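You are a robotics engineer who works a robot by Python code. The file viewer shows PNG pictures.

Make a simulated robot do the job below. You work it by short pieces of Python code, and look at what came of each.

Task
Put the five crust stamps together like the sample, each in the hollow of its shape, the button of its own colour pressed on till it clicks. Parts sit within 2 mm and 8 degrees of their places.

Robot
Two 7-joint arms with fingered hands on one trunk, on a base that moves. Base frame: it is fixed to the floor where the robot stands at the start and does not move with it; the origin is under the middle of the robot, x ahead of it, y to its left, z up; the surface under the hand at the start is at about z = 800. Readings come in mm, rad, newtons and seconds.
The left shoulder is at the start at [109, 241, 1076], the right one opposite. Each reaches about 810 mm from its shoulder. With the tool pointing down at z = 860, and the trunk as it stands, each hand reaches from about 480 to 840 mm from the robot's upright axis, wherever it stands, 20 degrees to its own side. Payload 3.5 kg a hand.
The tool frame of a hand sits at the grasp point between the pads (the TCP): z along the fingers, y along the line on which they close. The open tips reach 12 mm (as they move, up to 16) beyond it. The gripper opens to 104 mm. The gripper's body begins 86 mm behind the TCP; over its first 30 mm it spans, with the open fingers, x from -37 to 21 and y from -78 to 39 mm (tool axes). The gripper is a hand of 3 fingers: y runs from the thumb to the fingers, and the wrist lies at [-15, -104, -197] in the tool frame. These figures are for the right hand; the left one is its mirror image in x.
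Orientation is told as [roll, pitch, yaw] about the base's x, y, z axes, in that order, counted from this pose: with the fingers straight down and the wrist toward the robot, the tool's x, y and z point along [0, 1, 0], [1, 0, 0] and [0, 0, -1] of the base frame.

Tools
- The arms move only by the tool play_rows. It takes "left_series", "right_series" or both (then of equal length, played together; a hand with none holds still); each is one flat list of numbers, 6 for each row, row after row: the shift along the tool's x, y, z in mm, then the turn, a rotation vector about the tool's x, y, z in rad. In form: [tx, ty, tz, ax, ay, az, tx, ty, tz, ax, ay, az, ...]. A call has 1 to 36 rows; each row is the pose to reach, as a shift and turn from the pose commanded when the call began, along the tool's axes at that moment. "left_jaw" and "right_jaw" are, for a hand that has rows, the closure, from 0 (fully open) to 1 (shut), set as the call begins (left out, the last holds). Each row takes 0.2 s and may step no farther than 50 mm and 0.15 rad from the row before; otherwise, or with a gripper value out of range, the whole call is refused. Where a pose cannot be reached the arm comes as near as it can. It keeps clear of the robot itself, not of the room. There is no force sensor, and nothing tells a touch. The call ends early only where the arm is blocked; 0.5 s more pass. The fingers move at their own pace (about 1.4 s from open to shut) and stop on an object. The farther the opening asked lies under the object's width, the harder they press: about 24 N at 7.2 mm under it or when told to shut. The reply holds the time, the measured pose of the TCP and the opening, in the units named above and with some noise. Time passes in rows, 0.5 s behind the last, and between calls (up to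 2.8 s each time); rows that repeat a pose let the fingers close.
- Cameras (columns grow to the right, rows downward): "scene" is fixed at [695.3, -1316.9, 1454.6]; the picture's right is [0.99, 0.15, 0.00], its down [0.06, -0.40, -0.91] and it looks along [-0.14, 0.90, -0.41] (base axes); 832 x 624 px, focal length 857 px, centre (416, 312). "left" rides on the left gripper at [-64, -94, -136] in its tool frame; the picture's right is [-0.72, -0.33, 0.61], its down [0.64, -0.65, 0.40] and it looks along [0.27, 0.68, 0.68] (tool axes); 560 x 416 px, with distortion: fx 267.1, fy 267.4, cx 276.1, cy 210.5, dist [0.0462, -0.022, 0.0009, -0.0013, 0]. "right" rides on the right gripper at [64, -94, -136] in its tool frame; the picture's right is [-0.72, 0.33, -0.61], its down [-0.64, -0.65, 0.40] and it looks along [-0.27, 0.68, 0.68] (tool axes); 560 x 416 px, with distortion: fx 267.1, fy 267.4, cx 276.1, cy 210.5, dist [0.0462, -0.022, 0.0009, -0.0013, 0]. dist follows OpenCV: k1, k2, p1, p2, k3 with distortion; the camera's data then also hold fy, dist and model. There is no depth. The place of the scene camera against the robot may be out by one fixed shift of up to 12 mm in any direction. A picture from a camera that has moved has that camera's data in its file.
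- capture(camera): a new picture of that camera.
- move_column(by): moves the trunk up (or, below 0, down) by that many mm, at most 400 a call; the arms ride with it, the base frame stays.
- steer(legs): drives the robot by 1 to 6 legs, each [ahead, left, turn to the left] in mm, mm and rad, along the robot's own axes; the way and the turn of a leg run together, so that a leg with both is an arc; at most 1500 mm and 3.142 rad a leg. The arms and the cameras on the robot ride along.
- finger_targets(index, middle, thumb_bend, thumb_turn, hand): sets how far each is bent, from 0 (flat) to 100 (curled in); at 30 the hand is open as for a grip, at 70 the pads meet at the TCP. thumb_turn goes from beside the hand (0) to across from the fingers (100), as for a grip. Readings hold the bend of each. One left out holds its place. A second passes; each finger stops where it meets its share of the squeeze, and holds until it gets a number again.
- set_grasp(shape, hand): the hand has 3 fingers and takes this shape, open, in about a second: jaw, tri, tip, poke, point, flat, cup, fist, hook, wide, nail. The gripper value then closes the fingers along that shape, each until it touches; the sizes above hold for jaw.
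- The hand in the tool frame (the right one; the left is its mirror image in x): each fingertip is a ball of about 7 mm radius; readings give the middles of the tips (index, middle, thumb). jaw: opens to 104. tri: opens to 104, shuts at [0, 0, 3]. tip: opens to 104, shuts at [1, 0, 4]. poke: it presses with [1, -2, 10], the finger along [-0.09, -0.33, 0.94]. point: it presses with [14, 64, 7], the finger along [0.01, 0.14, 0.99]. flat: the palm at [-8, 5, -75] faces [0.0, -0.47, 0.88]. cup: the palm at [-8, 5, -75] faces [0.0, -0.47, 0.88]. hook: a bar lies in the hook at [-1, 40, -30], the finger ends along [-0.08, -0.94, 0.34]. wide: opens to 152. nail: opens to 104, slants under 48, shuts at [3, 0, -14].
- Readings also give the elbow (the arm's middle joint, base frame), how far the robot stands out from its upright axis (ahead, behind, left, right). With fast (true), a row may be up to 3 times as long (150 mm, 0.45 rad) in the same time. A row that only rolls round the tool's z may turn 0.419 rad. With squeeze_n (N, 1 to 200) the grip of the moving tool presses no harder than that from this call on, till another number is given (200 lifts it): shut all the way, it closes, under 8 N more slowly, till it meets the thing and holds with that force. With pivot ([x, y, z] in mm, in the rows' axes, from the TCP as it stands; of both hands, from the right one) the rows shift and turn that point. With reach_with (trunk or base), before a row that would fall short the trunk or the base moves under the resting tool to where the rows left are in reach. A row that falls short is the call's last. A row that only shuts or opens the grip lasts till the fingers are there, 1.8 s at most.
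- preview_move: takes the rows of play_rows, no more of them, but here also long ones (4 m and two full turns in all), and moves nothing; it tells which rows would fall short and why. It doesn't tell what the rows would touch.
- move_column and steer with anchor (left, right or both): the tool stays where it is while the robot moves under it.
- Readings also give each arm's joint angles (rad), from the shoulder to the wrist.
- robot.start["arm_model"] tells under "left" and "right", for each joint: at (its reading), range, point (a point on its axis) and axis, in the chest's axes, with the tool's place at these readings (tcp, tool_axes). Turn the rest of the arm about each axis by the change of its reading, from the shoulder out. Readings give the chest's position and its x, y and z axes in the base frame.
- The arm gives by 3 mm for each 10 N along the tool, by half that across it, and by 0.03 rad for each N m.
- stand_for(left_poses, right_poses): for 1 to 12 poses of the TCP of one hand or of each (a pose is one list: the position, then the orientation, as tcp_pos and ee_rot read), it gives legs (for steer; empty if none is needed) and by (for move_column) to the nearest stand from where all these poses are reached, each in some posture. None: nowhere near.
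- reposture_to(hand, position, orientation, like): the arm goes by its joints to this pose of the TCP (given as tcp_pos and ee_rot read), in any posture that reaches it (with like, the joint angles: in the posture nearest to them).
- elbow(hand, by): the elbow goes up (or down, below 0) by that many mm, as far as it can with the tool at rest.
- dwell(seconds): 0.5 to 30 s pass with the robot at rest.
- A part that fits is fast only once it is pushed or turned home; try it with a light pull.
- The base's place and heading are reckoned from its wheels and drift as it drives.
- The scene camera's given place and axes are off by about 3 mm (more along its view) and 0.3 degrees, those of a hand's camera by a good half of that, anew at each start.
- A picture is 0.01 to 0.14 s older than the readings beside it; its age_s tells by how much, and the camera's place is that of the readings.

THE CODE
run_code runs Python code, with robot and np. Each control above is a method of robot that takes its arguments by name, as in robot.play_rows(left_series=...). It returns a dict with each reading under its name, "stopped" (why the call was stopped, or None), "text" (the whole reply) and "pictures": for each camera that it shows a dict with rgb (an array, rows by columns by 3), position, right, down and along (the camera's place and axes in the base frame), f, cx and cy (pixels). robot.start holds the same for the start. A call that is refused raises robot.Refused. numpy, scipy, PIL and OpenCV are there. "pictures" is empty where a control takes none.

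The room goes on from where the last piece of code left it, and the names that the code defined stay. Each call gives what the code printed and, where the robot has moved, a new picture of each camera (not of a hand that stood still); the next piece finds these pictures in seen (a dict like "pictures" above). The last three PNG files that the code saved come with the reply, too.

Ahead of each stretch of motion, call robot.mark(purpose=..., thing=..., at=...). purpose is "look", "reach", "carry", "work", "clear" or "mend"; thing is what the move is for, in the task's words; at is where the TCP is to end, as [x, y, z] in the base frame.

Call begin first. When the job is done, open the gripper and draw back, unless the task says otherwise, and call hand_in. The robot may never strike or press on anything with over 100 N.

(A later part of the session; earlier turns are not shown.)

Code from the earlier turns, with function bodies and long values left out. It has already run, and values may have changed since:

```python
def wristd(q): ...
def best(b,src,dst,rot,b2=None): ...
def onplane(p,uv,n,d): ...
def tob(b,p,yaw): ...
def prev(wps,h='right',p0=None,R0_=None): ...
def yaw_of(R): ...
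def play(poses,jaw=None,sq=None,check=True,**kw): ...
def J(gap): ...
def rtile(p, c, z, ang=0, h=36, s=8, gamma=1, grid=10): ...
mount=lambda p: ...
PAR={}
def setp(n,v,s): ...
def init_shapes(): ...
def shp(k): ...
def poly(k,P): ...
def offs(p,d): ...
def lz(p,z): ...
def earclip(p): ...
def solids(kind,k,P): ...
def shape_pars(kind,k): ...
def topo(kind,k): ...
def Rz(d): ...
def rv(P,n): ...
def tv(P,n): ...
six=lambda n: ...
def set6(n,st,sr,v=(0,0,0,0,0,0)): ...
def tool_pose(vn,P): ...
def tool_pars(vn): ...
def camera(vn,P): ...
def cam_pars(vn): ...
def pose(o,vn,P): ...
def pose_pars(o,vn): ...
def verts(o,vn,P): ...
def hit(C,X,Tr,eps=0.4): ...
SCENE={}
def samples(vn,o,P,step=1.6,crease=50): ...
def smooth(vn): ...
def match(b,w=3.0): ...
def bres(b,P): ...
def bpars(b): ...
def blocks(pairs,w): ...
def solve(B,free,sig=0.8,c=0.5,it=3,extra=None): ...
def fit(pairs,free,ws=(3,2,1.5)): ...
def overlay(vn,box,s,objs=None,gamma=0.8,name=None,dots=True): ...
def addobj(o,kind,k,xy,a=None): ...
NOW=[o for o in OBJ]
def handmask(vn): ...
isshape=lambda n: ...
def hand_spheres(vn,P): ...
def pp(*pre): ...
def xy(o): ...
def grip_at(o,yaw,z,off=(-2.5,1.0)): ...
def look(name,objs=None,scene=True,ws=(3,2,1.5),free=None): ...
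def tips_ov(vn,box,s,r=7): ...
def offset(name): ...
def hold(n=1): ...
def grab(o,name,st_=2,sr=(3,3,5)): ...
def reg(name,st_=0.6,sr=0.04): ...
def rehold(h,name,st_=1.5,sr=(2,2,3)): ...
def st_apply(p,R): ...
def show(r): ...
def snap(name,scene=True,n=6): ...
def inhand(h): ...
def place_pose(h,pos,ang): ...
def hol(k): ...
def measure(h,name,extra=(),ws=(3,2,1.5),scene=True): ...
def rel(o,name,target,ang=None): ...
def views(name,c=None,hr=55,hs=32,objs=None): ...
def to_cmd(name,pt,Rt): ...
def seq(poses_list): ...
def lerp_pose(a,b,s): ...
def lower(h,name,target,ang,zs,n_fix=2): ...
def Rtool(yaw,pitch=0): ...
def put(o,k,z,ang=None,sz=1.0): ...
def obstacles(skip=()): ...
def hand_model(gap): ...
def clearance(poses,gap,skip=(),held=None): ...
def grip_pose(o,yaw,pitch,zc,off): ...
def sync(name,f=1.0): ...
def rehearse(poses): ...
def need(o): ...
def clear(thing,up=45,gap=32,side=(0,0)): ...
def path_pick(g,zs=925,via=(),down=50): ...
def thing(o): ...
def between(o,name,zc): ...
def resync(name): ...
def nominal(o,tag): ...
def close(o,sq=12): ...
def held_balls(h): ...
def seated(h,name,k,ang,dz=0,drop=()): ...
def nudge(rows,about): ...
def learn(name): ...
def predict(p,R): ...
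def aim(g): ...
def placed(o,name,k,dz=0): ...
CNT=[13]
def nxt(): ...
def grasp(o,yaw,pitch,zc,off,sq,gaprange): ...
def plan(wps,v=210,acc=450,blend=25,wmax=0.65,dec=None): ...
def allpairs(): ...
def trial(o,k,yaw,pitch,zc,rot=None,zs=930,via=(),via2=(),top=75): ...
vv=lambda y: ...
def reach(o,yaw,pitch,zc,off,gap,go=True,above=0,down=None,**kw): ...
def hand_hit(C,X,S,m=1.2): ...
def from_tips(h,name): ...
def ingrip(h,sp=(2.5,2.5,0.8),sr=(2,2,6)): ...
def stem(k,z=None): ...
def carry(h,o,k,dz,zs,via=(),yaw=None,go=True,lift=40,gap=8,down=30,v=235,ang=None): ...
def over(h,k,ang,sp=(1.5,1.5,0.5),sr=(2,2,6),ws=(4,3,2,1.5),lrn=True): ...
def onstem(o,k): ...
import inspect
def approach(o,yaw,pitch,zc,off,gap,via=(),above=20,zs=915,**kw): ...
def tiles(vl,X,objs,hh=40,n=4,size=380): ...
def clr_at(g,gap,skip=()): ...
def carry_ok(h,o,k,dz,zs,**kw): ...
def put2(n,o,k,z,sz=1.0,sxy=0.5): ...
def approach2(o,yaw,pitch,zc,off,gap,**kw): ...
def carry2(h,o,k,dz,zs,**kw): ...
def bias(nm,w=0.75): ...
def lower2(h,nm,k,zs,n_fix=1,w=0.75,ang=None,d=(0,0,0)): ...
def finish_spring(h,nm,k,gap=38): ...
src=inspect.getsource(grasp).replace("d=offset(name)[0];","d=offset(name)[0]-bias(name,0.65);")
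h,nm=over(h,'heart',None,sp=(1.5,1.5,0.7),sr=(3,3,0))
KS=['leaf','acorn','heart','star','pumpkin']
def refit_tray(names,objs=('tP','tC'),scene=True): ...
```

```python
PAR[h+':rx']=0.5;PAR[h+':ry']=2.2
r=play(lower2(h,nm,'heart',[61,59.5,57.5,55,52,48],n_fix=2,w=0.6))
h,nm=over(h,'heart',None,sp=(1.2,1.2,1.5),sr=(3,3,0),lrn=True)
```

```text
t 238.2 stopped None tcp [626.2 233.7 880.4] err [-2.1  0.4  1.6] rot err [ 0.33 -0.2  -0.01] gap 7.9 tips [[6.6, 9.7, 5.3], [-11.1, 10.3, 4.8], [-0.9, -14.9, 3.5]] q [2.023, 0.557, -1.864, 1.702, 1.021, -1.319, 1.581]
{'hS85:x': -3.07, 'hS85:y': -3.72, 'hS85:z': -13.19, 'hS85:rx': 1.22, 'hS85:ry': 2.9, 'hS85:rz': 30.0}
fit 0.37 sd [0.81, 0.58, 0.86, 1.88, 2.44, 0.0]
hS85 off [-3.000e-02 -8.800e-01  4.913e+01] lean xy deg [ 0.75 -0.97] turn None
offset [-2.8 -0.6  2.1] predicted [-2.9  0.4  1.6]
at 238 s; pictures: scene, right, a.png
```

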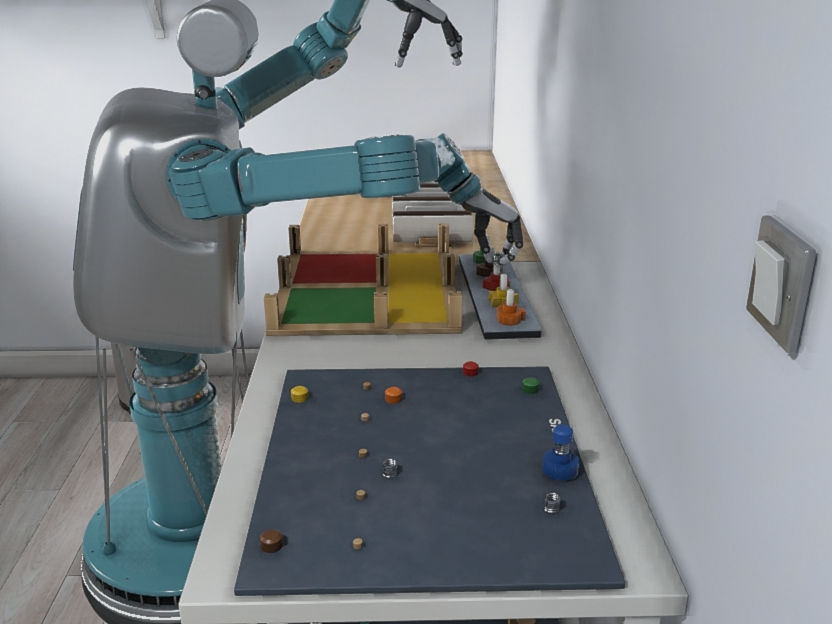

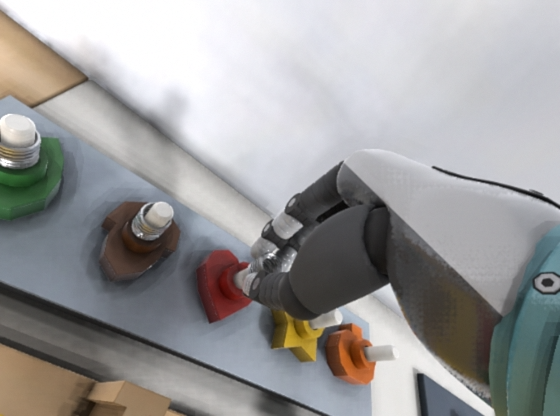

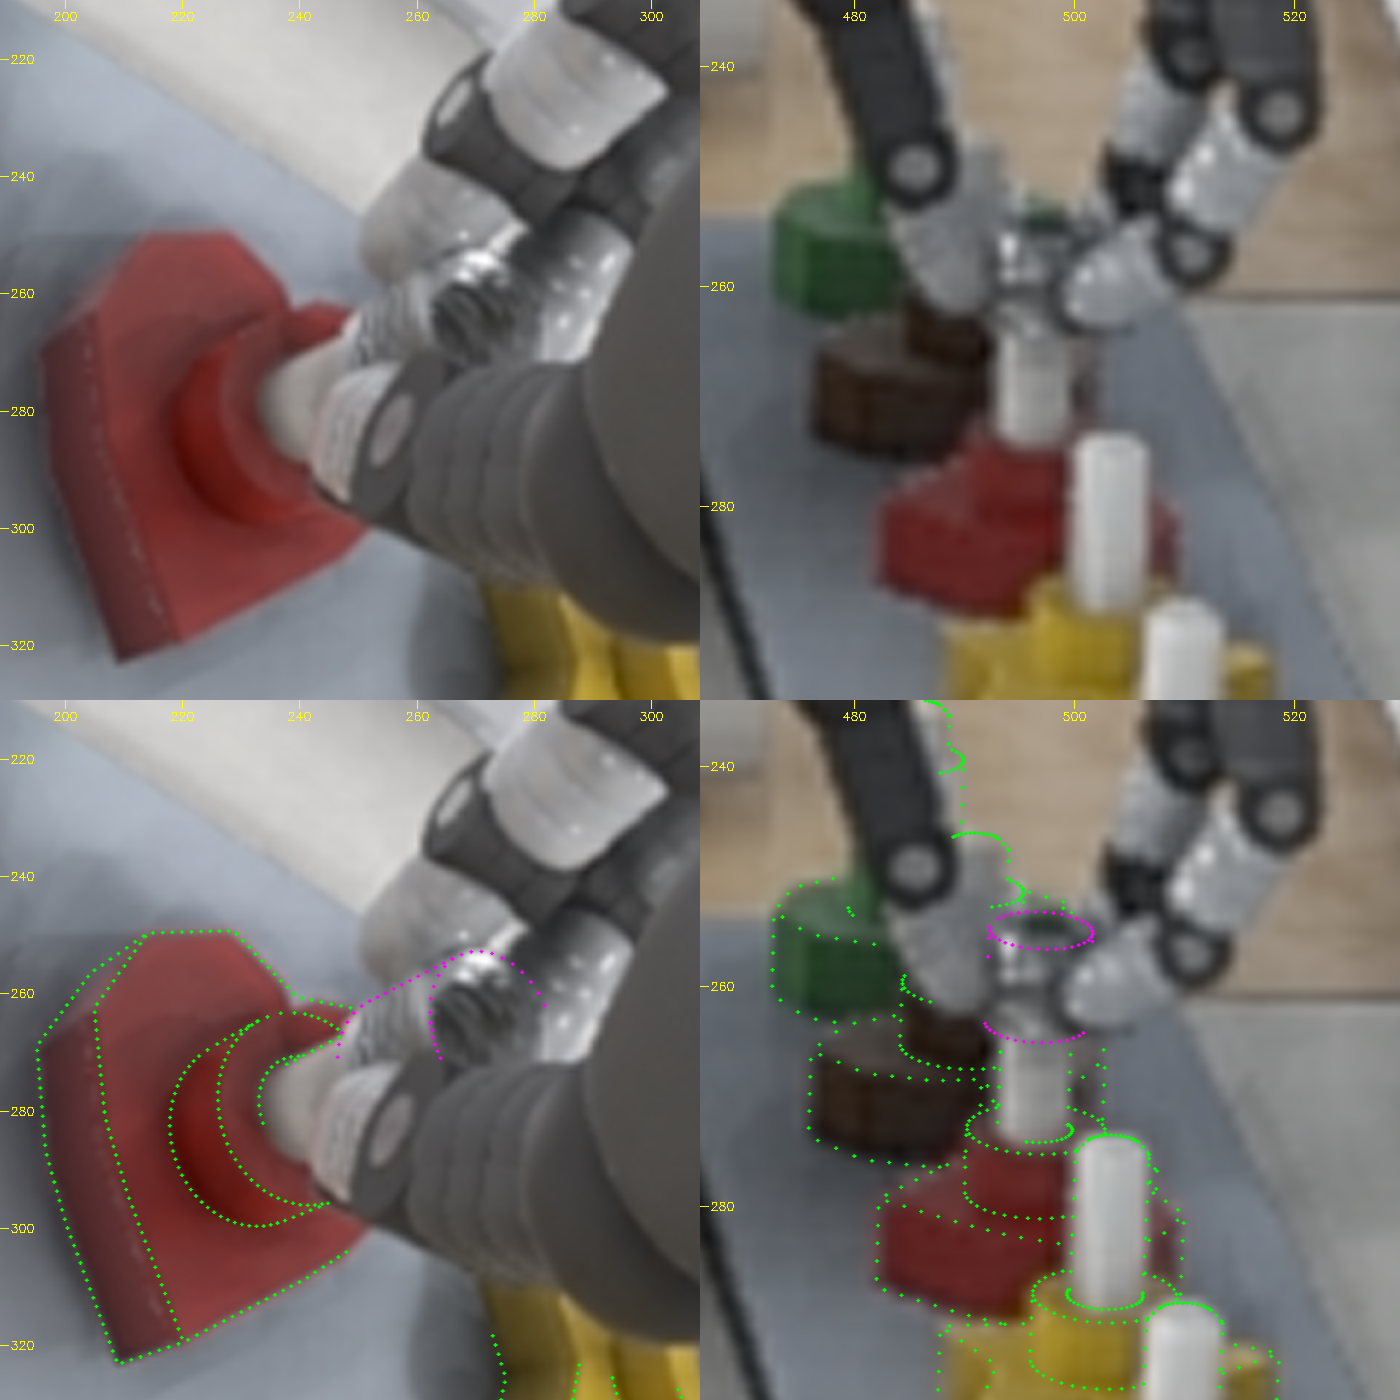

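```python
finish_spring(h,nm,'heart',gap=36)
print([(y,clr_at(grip_pose('S2',y,-2,10.5,(-1.5,-1)),36,('S2',))[:2]) for y in (-30,-15,0,15)])
```

```text
t 239.6 stopped None tcp [625.4 234.1 860.1] err [-3.1  0.4  1.4] rot err [ 0.05  0.13 -0.1 ] gap 8.0 tips [[6.6, 9.7, 5.3], [-11.1, 10.3, 4.8], [-0.9, -14.9, 3.5]] q [1.983, 0.541, -1.874, 1.677, 0.997, -1.307, 1.587]
{'hS86:x': -2.89, 'hS86:y': -3.78, 'hS86:z': -13.12, 'hS86:rx': 1.68, 'hS86:ry': 1.89, 'hS86:rz': 30.0}
fit 0.35 sd [0.78, 0.55, 0.88, 2.35, 2.66, 0.0]
hS86 off [ 0.41 -0.36 29.27] lean xy deg [ 0.3  -0.66] turn None
offset [-2.6 -0.2  2.2]
t 242.3 stopped None tcp [624.5 233.9 899.4] err [-4.   0.3  0.7] rot err [ 0.05  0.13 -0.1 ] gap 35.3 tips [[6.0, 25.3, 4.1], [-11.3, 25.1, 3.6], [0.0, -26.6, 3.2]] q [2.07, 0.548, -1.852, 1.686, 1.082, -1.347, 1.538]
fit 0.33 tool [625.4 233.4 899.7] minus cmd [-3.1 -0.3  1. ] rpy [-1.01 -1.59  4.99]
{'v87:x': -0.4, 'v87:y': -0.67, 'v87:z': 0.8, 'v87:rx': 0.01, 'v87:ry': 0.01, 'v87:rz': -0.02}
{'tSheart:x': 623.31, 'tSheart:y': 229.54, 'tSheart:z': 847.44, 'tSheart:rx': -0.13, 'tSheart:ry': 0.02, 'tSheart:rz': 0.0}
fit 0.33 sd [0.36, 0.31, 0.65, 0.92, 0.95, 0.0]
tSheart off [-0.1   0.67  0.21] lean xy deg [0.02 0.13] turn -12.48
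offset [-3.1 -0.3  1. ] predicted [-2.9  0.3  1.7]
[(-30, [('G2', 16), ('G3', 43)]), (-15, [('G2', 19), ('G3', 49)]), (0, [('G2', 25), ('G3', 43)]), (15, [('G2', 32), ('G3', 36)])]
at 242 s; pictures: scene, right, a.png
```

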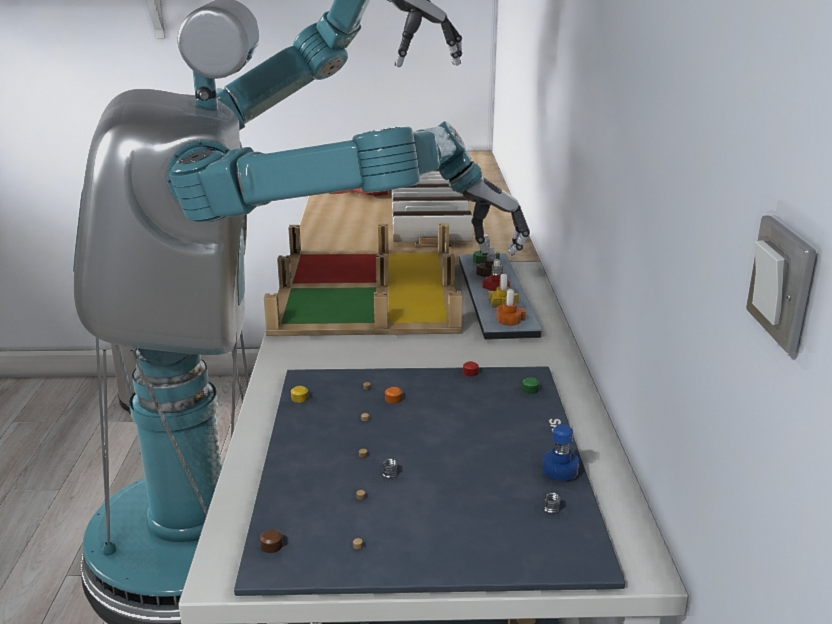

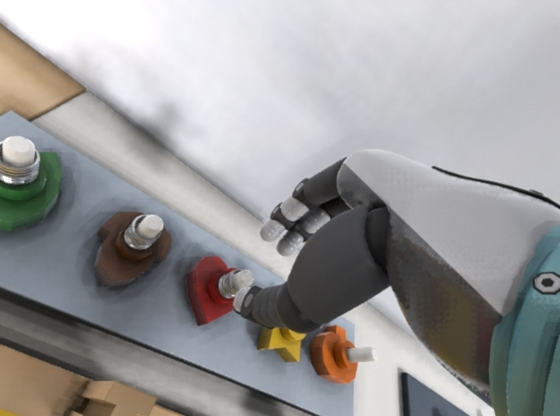

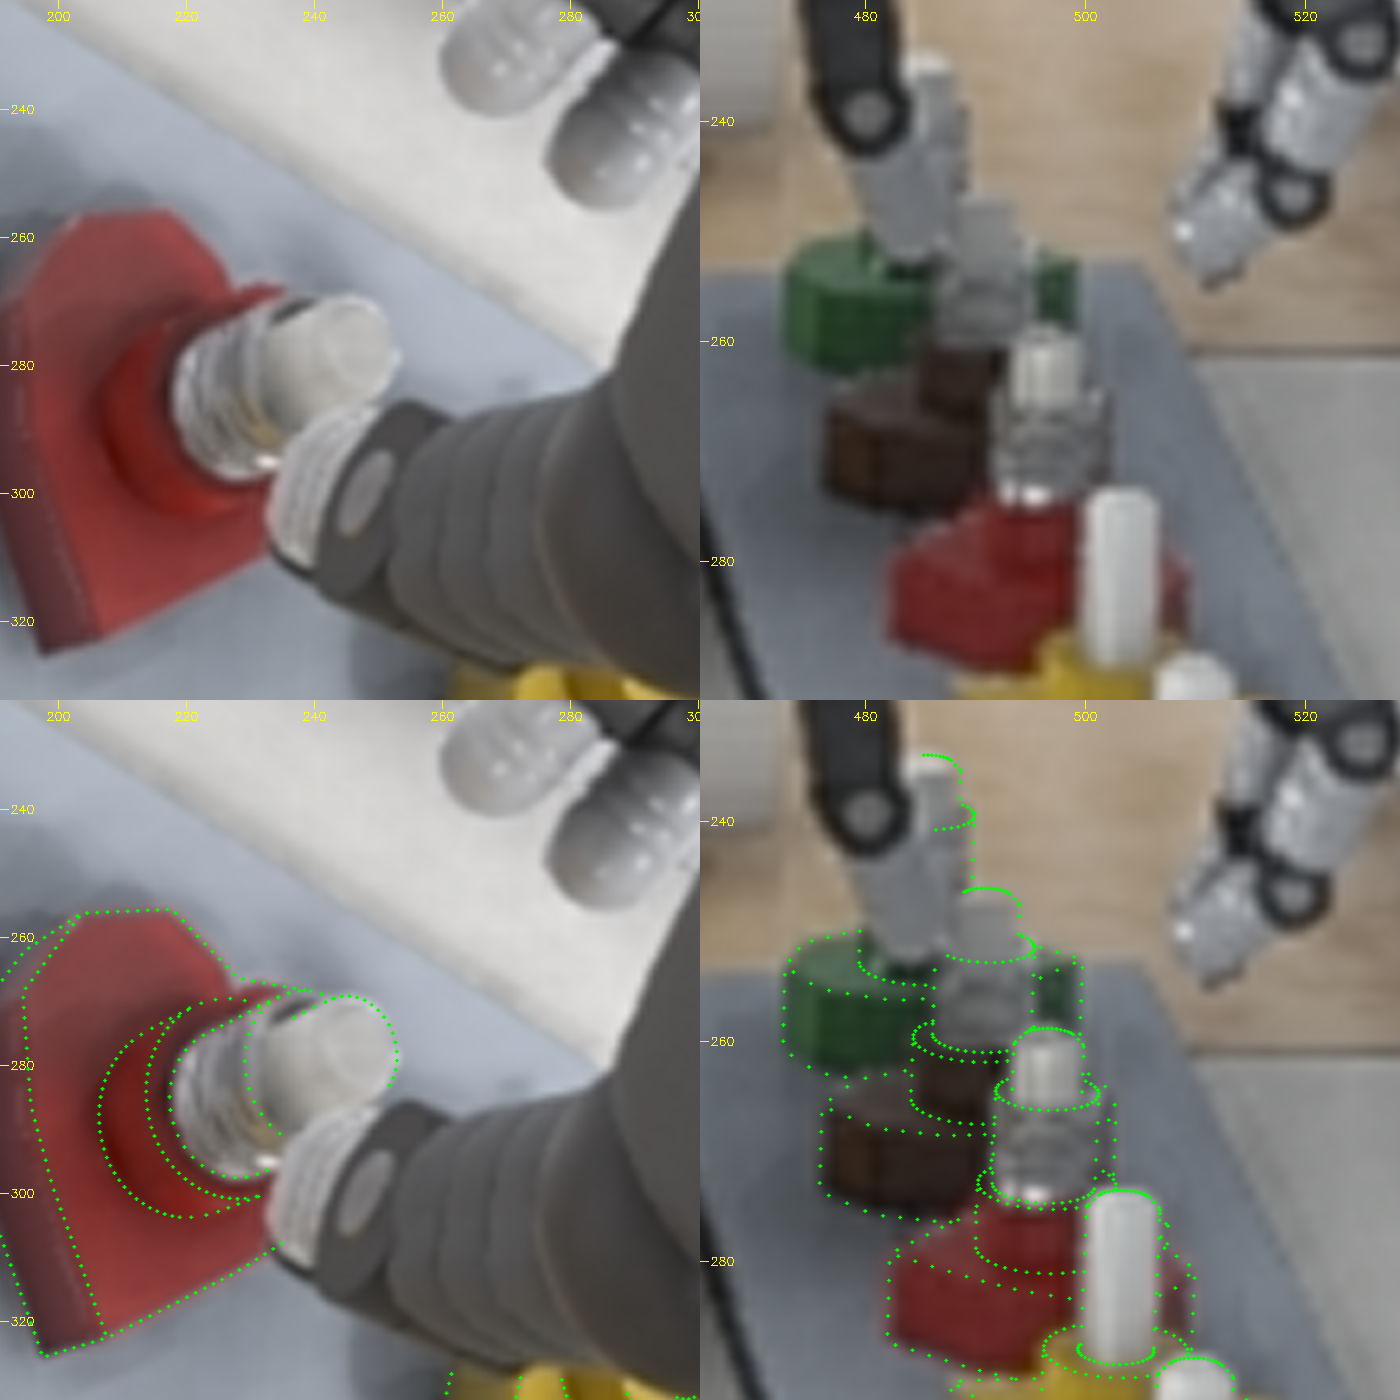

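```python
r=approach2('S2',0,-2,10.3,(-1.8,-1.0),36,above=22)
```

```text
22 [('S2', 14), ('tPheart', 19), ('frame', 25), ('tSheart', 27)]
t 247.0 stopped None tcp [ 529.7 -398.9  845.4] err [-2.1  0.5 -0.3] rot err [ 0.21 -0.    0.07] gap 35.3 tips [[5.6, 25.6, 4.4], [-11.3, 25.1, 3.6], [0.0, -26.6, 3.2]] q [2.353, 2.19, -1.815, 1.573, 1.417, -1.1, -0.232]
fit 0.26 tool [ 529.  -399.8  846. ] minus cmd [-2.7 -0.3  0.3] rpy [ 0.07 -2.12  0.08]
{'v88:x': 0.16, 'v88:y': -0.91, 'v88:z': 0.08, 'v88:rx': 0.0, 'v88:ry': 0.0, 'v88:rz': -0.0}
moved [-0.11  0.17]
{'S2:x': 527.41, 'S2:y': -401.0}
at 247 s; pictures: scene, right, a.png
```

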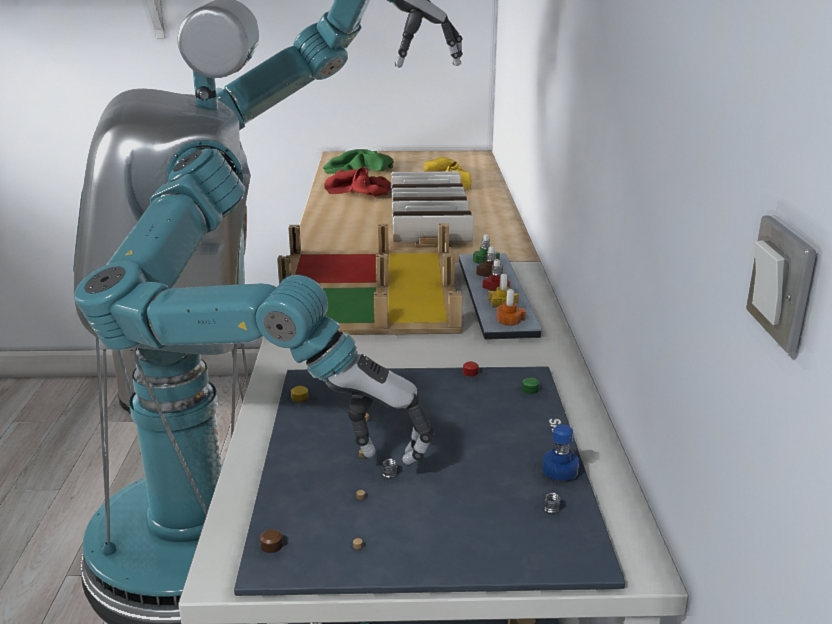

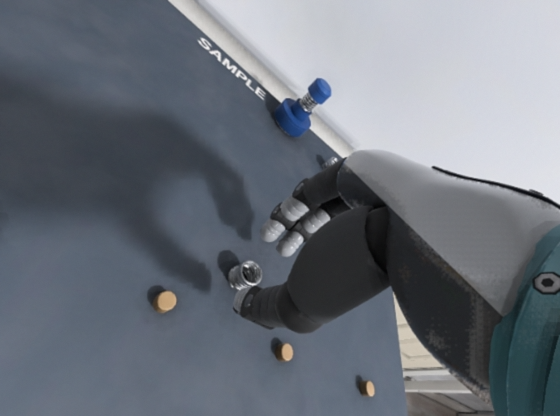

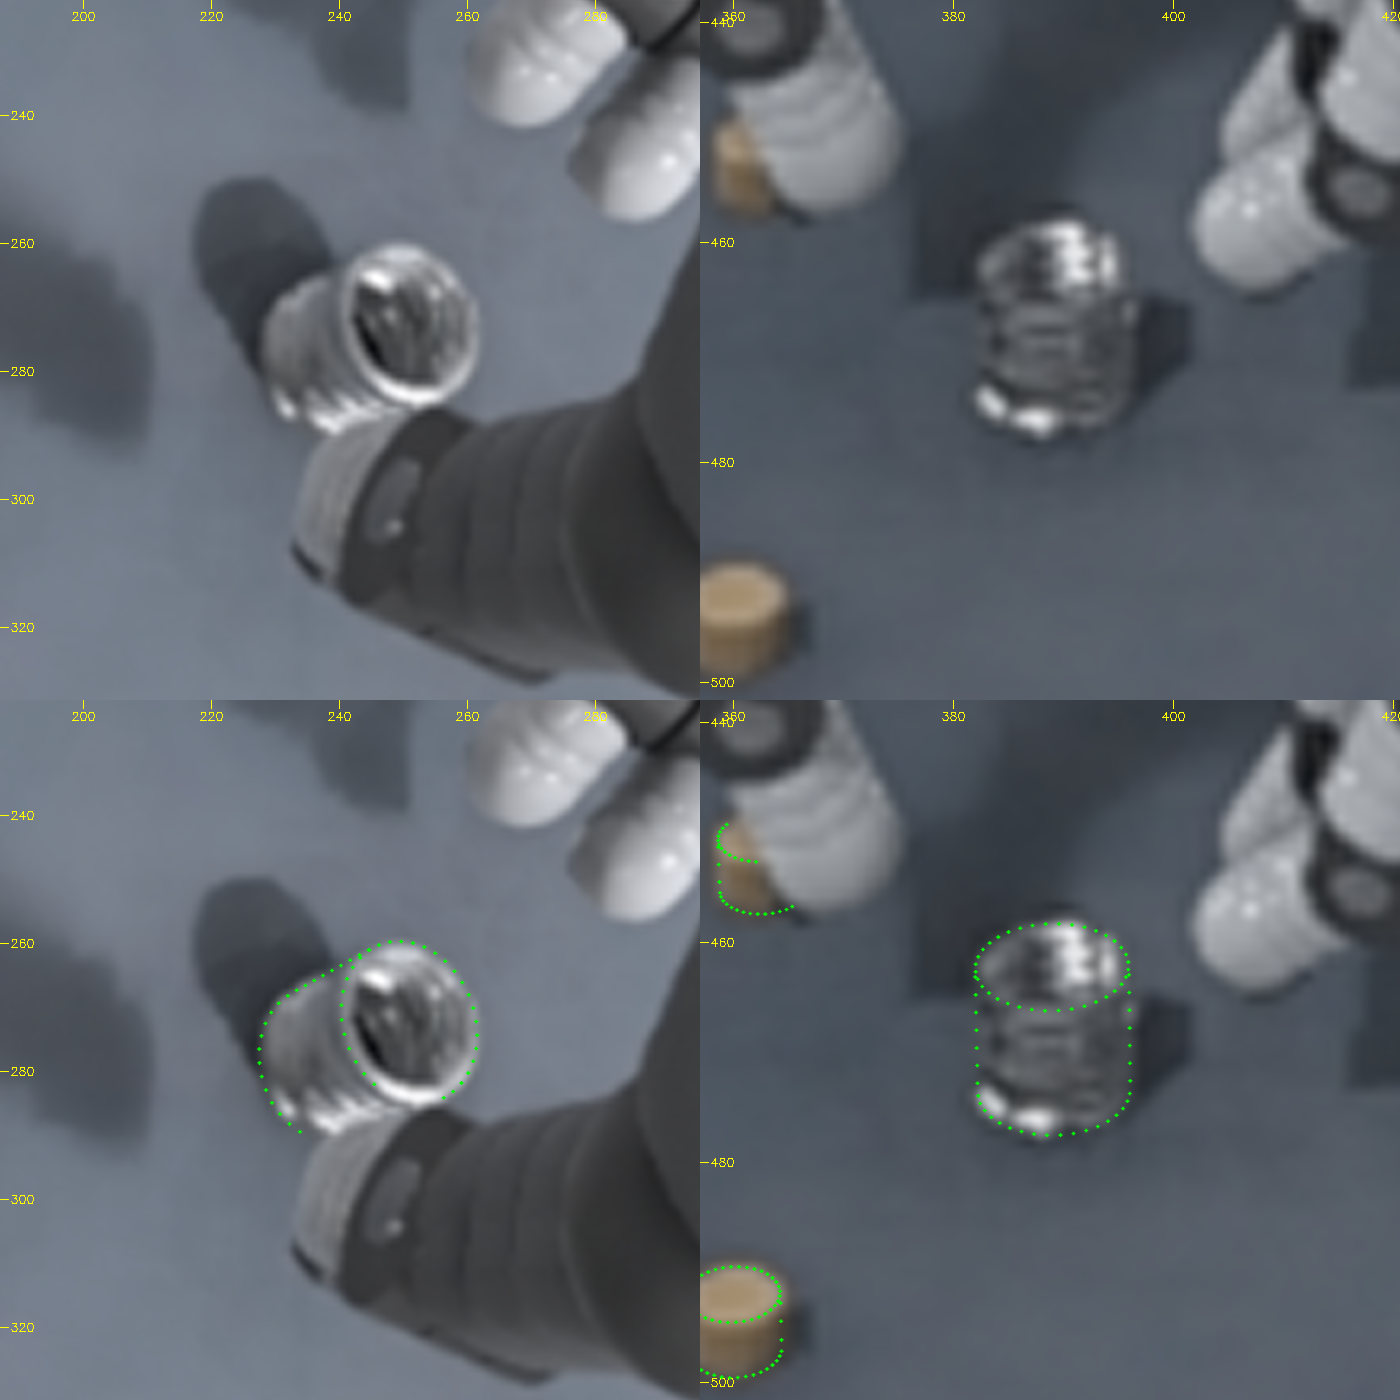

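```python
h=grasp('S2',0,-2,10.3,(-1.8,-1.0),8,(6,20))
h=ingrip(h,sr=(2,2,0));learn(str(CNT[0]))
```

```text
fit 0.27 tool [ 529.  -399.8  846. ] minus cmd [-2.7 -0.3  0.3] rpy [ 0.07 -2.12  0.08]
{'v89:x': 0.17, 'v89:y': -0.91, 'v89:z': 0.08, 'v89:rx': 0.0, 'v89:ry': 0.0, 'v89:rz': -0.0}
offset [-2.7 -0.3  0.3] predicted [-3.3  0.1  0.7]
moved [-0. -0.]
{'S2:x': 527.41, 'S2:y': -401.0}
t 248.3 stopped None tcp [ 528.6 -397.   824. ] err [-2.8  2.1  0.2] rot err [ 0.21 -0.    0.07] gap 35.6 tips [[5.6, 25.6, 4.4], [-11.3, 25.1, 3.6], [0.3, -26.1, 3.0]] q [2.36, 2.208, -1.88, 1.573, 1.414, -1.038, -0.241]
t 250.0 stopped None tcp [ 528.6 -396.9  823.8] err [-2.8  2.2 -0. ] rot err [ 0.21 -0.    0.07] gap 9.0 tips [[6.7, 11.0, 4.4], [-10.8, 12.2, 3.7], [0.7, -12.6, 3.1]] q [2.358, 2.208, -1.88, 1.573, 1.414, -1.038, -0.241]
fit 0.26 tool [ 527.5 -397.5  823.7] minus cmd [-3.8  1.6 -0.2] rpy [ 0.06 -2.01  0.15]
{'v90:x': 0.61, 'v90:y': -0.92, 'v90:z': 0.21, 'v90:rx': 0.01, 'v90:ry': 0.0, 'v90:rz': -0.01}
axis from tips [-3.3  0.5]
{'hS90:x': -1.03, 'hS90:y': -4.15, 'hS90:z': -13.08, 'hS90:rx': 0.24, 'hS90:ry': 1.65, 'hS90:rz': 0.0}
fit 0.29 sd [0.61, 0.51, 0.51, 1.68, 1.8, 0.0]
offset [-3.8  1.6 -0.1] predicted [-3.3  0.   0.7]
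at 250 s; pictures: scene, right, a.png
```

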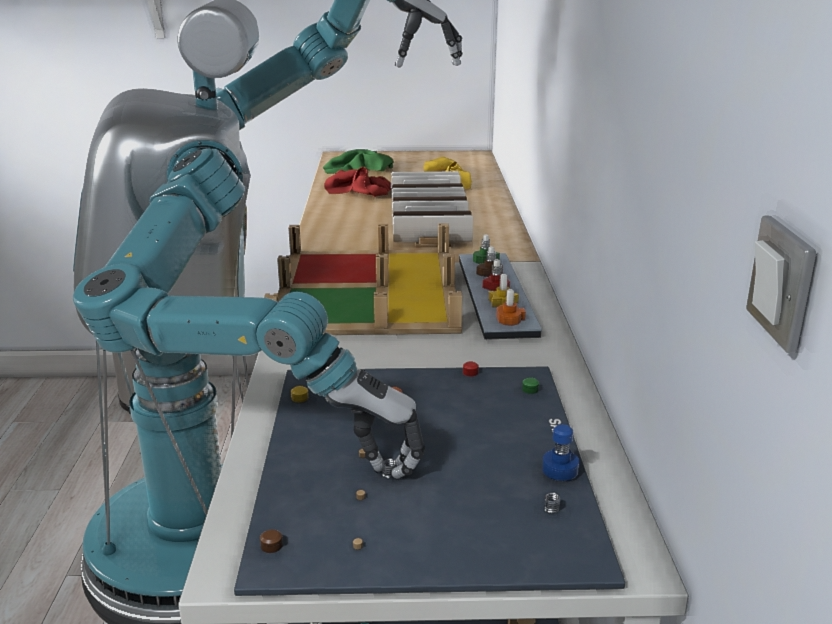

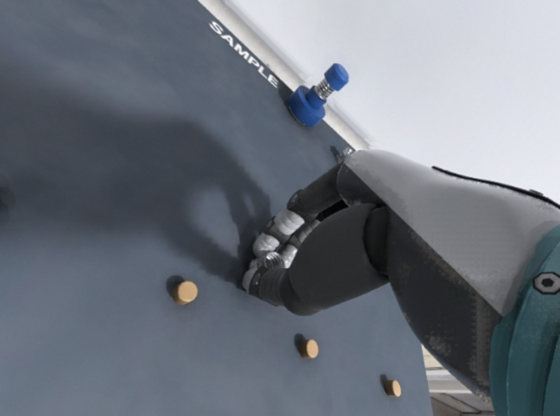

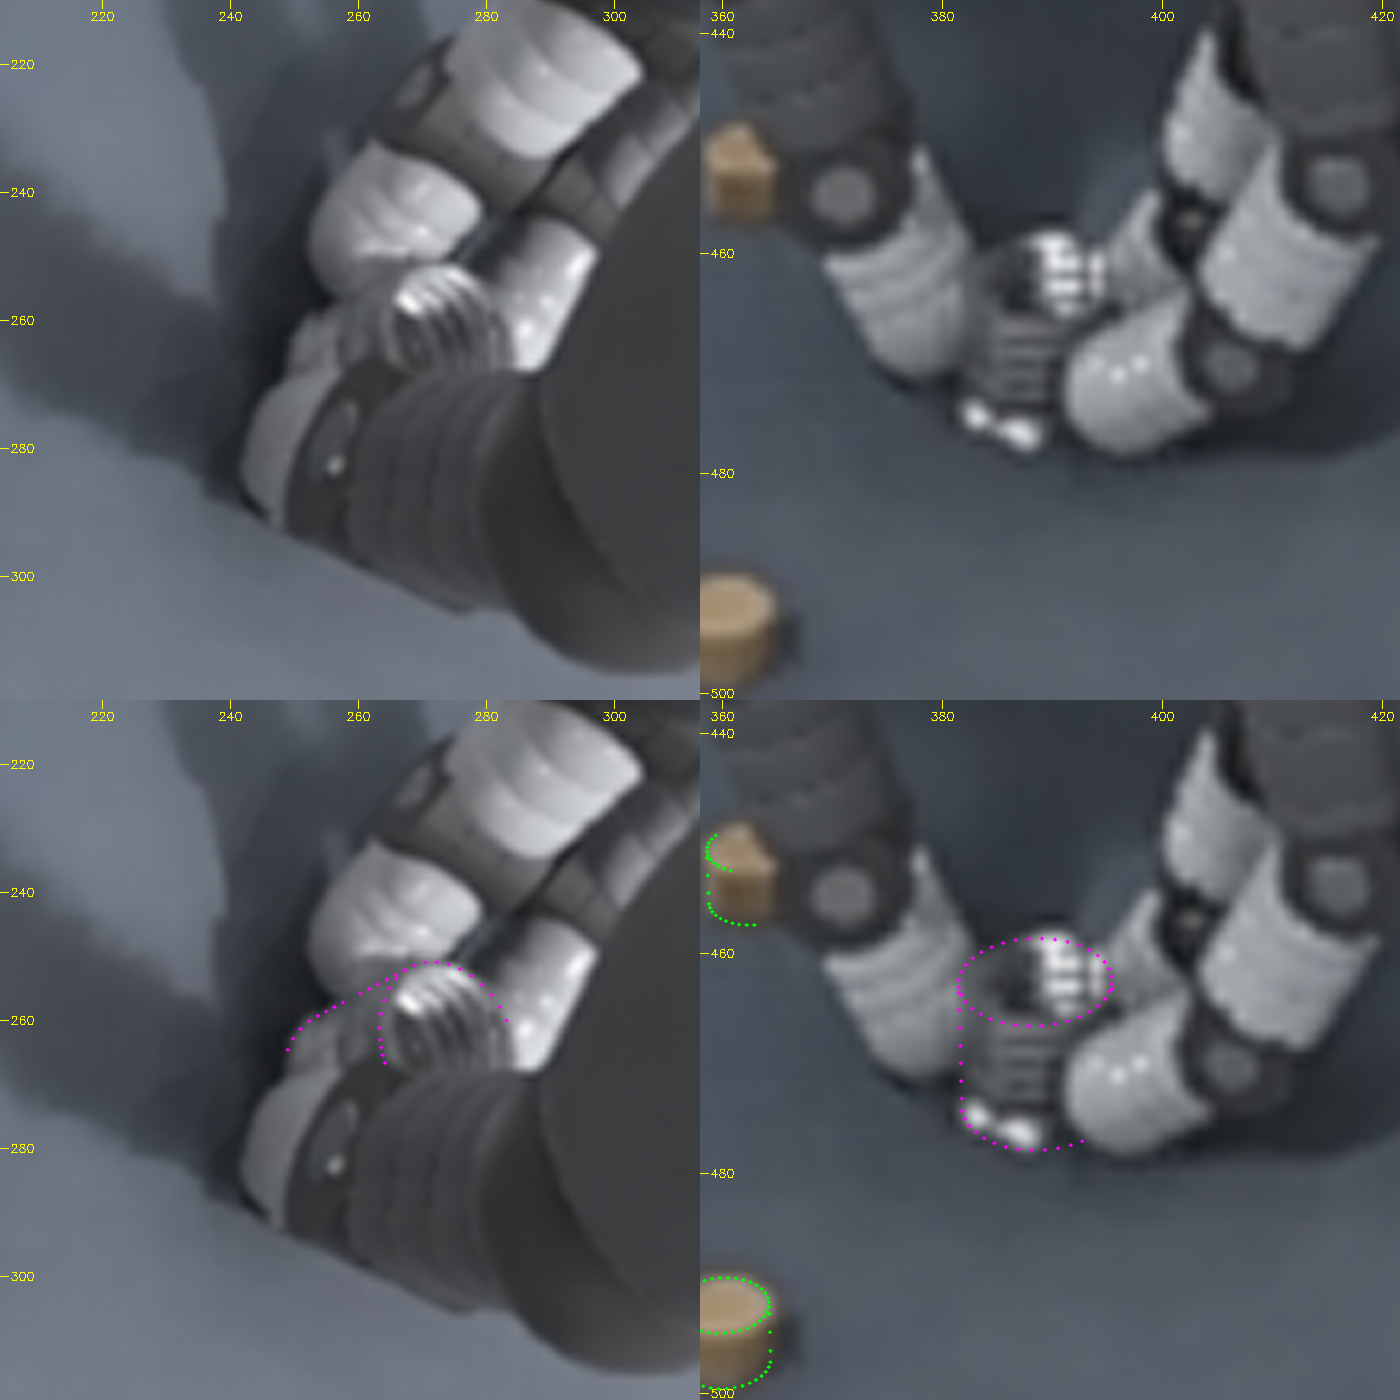

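```python
ang=carry2(h,'S2','star',62,912,gap=14,yaw=10,sq=6,down=20,pre=(0.5,))
h,nm=over(h,'star',None,sp=(1.5,1.5,0.7),sr=(3,3,0))
```

```text
23 place yaw 10 [('G2', 28), ('frame', 31), ('tPpumpkin', 32), ('G3', 44)]
t 255.0 stopped None tcp [641.9 158.9 892.8] err [-1.3 -0.8  0.8] rot err [ 0.37 -0.17 -0.08] gap 7.8 tips [[6.7, 11.0, 4.4], [-11.3, 13.7, 4.1], [-0.4, -13.1, 4.1]] q [2.086, 0.817, -1.881, 1.829, 1.044, -1.216, 1.379]
{'hS91:x': -1.32, 'hS91:y': -5.4, 'hS91:z': -12.97, 'hS91:rx': 1.22, 'hS91:ry': 1.74, 'hS91:rz': 0.0}
fit 0.32 sd [0.77, 0.67, 0.58, 1.96, 2.49, 0.0]
hS91 off [ 0.75 -2.   62.43] lean xy deg [ 0.06 -1.19] turn None
offset [-2.2 -0.4  1.9] predicted [-2.9  0.4  1.5]
at 255 s; pictures: scene, right, a.png
```

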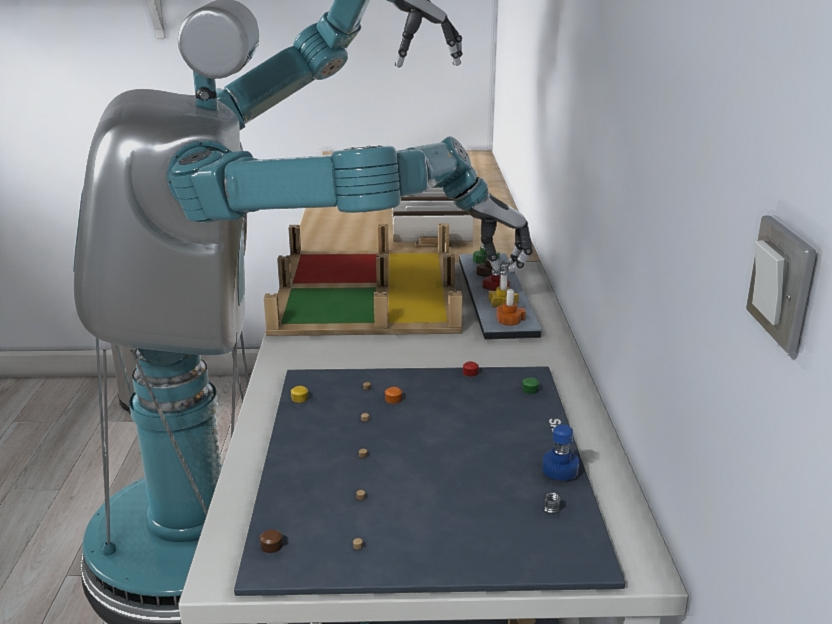

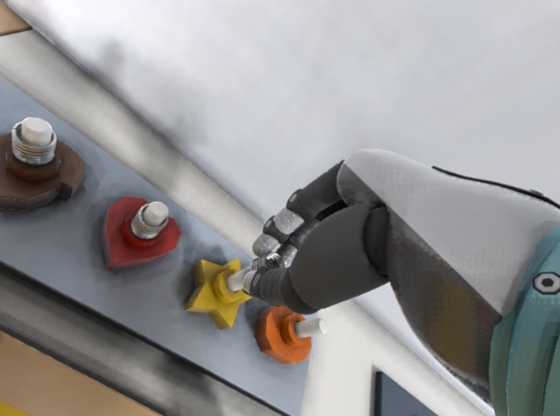

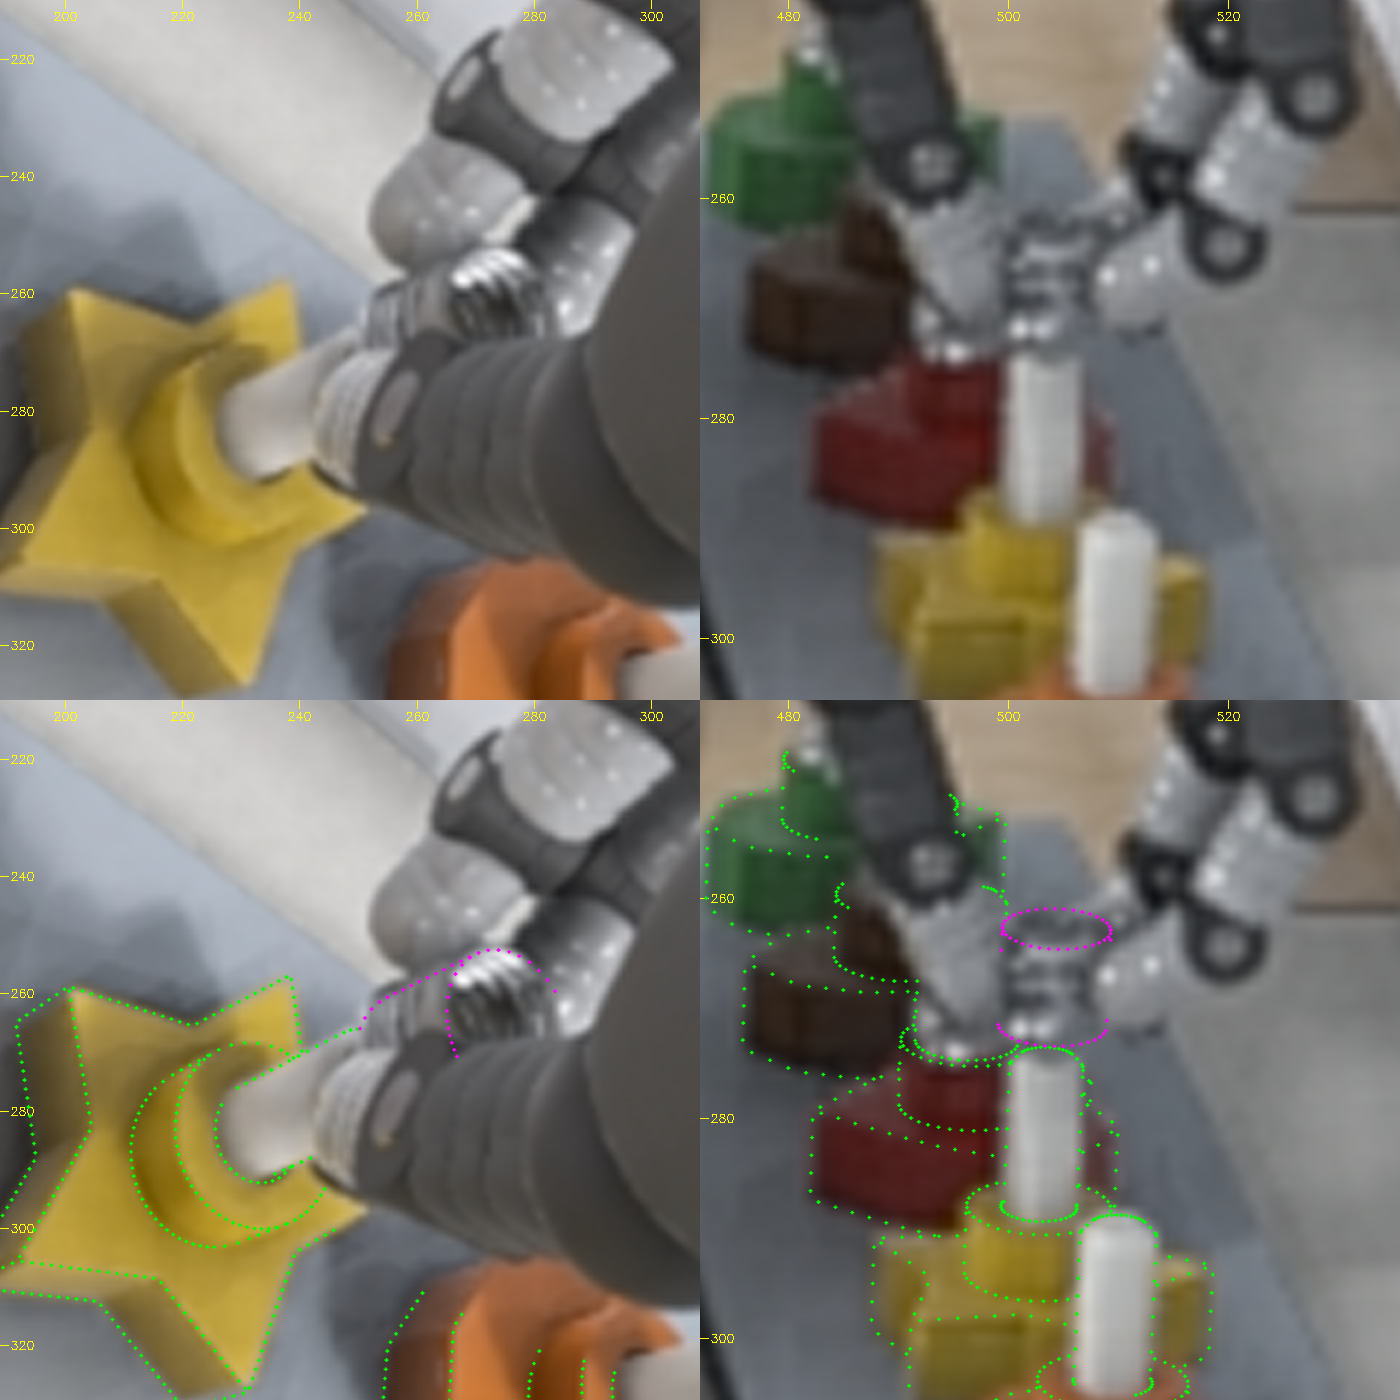

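```python
PAR[h+':rx']=0.5
r=play(lower2(h,nm,'star',[61,59.5,57.5,55,52,48],n_fix=2,w=0.6,d=(0,0.2,0)))
h,nm=over(h,'star',None,sp=(1.2,1.2,1.5),sr=(3,3,0),lrn=True)
```

```text
t 256.7 stopped None tcp [639.8 162.3 878.9] err [-3.1  0.7  1.2] rot err [ 0.27 -0.27 -0.16] gap 8.9 tips [[6.7, 11.0, 4.4], [-11.0, 11.9, 4.3], [0.9, -13.3, 2.9]] q [2.068, 0.794, -1.915, 1.82, 1.016, -1.196, 1.412]
{'hS92:x': -1.37, 'hS92:y': -5.4, 'hS92:z': -12.5, 'hS92:rx': 0.32, 'hS92:ry': 2.09, 'hS92:rz': 0.0}
fit 0.48 sd [0.77, 0.64, 0.82, 1.95, 2.47, 0.0]
hS92 off [-0.29  1.15 48.69] lean xy deg [0.19 0.29] turn None
offset [-2.8  1.   1.9] predicted [-2.9  0.3  1.6]
at 257 s; pictures: scene, right, a.png
```

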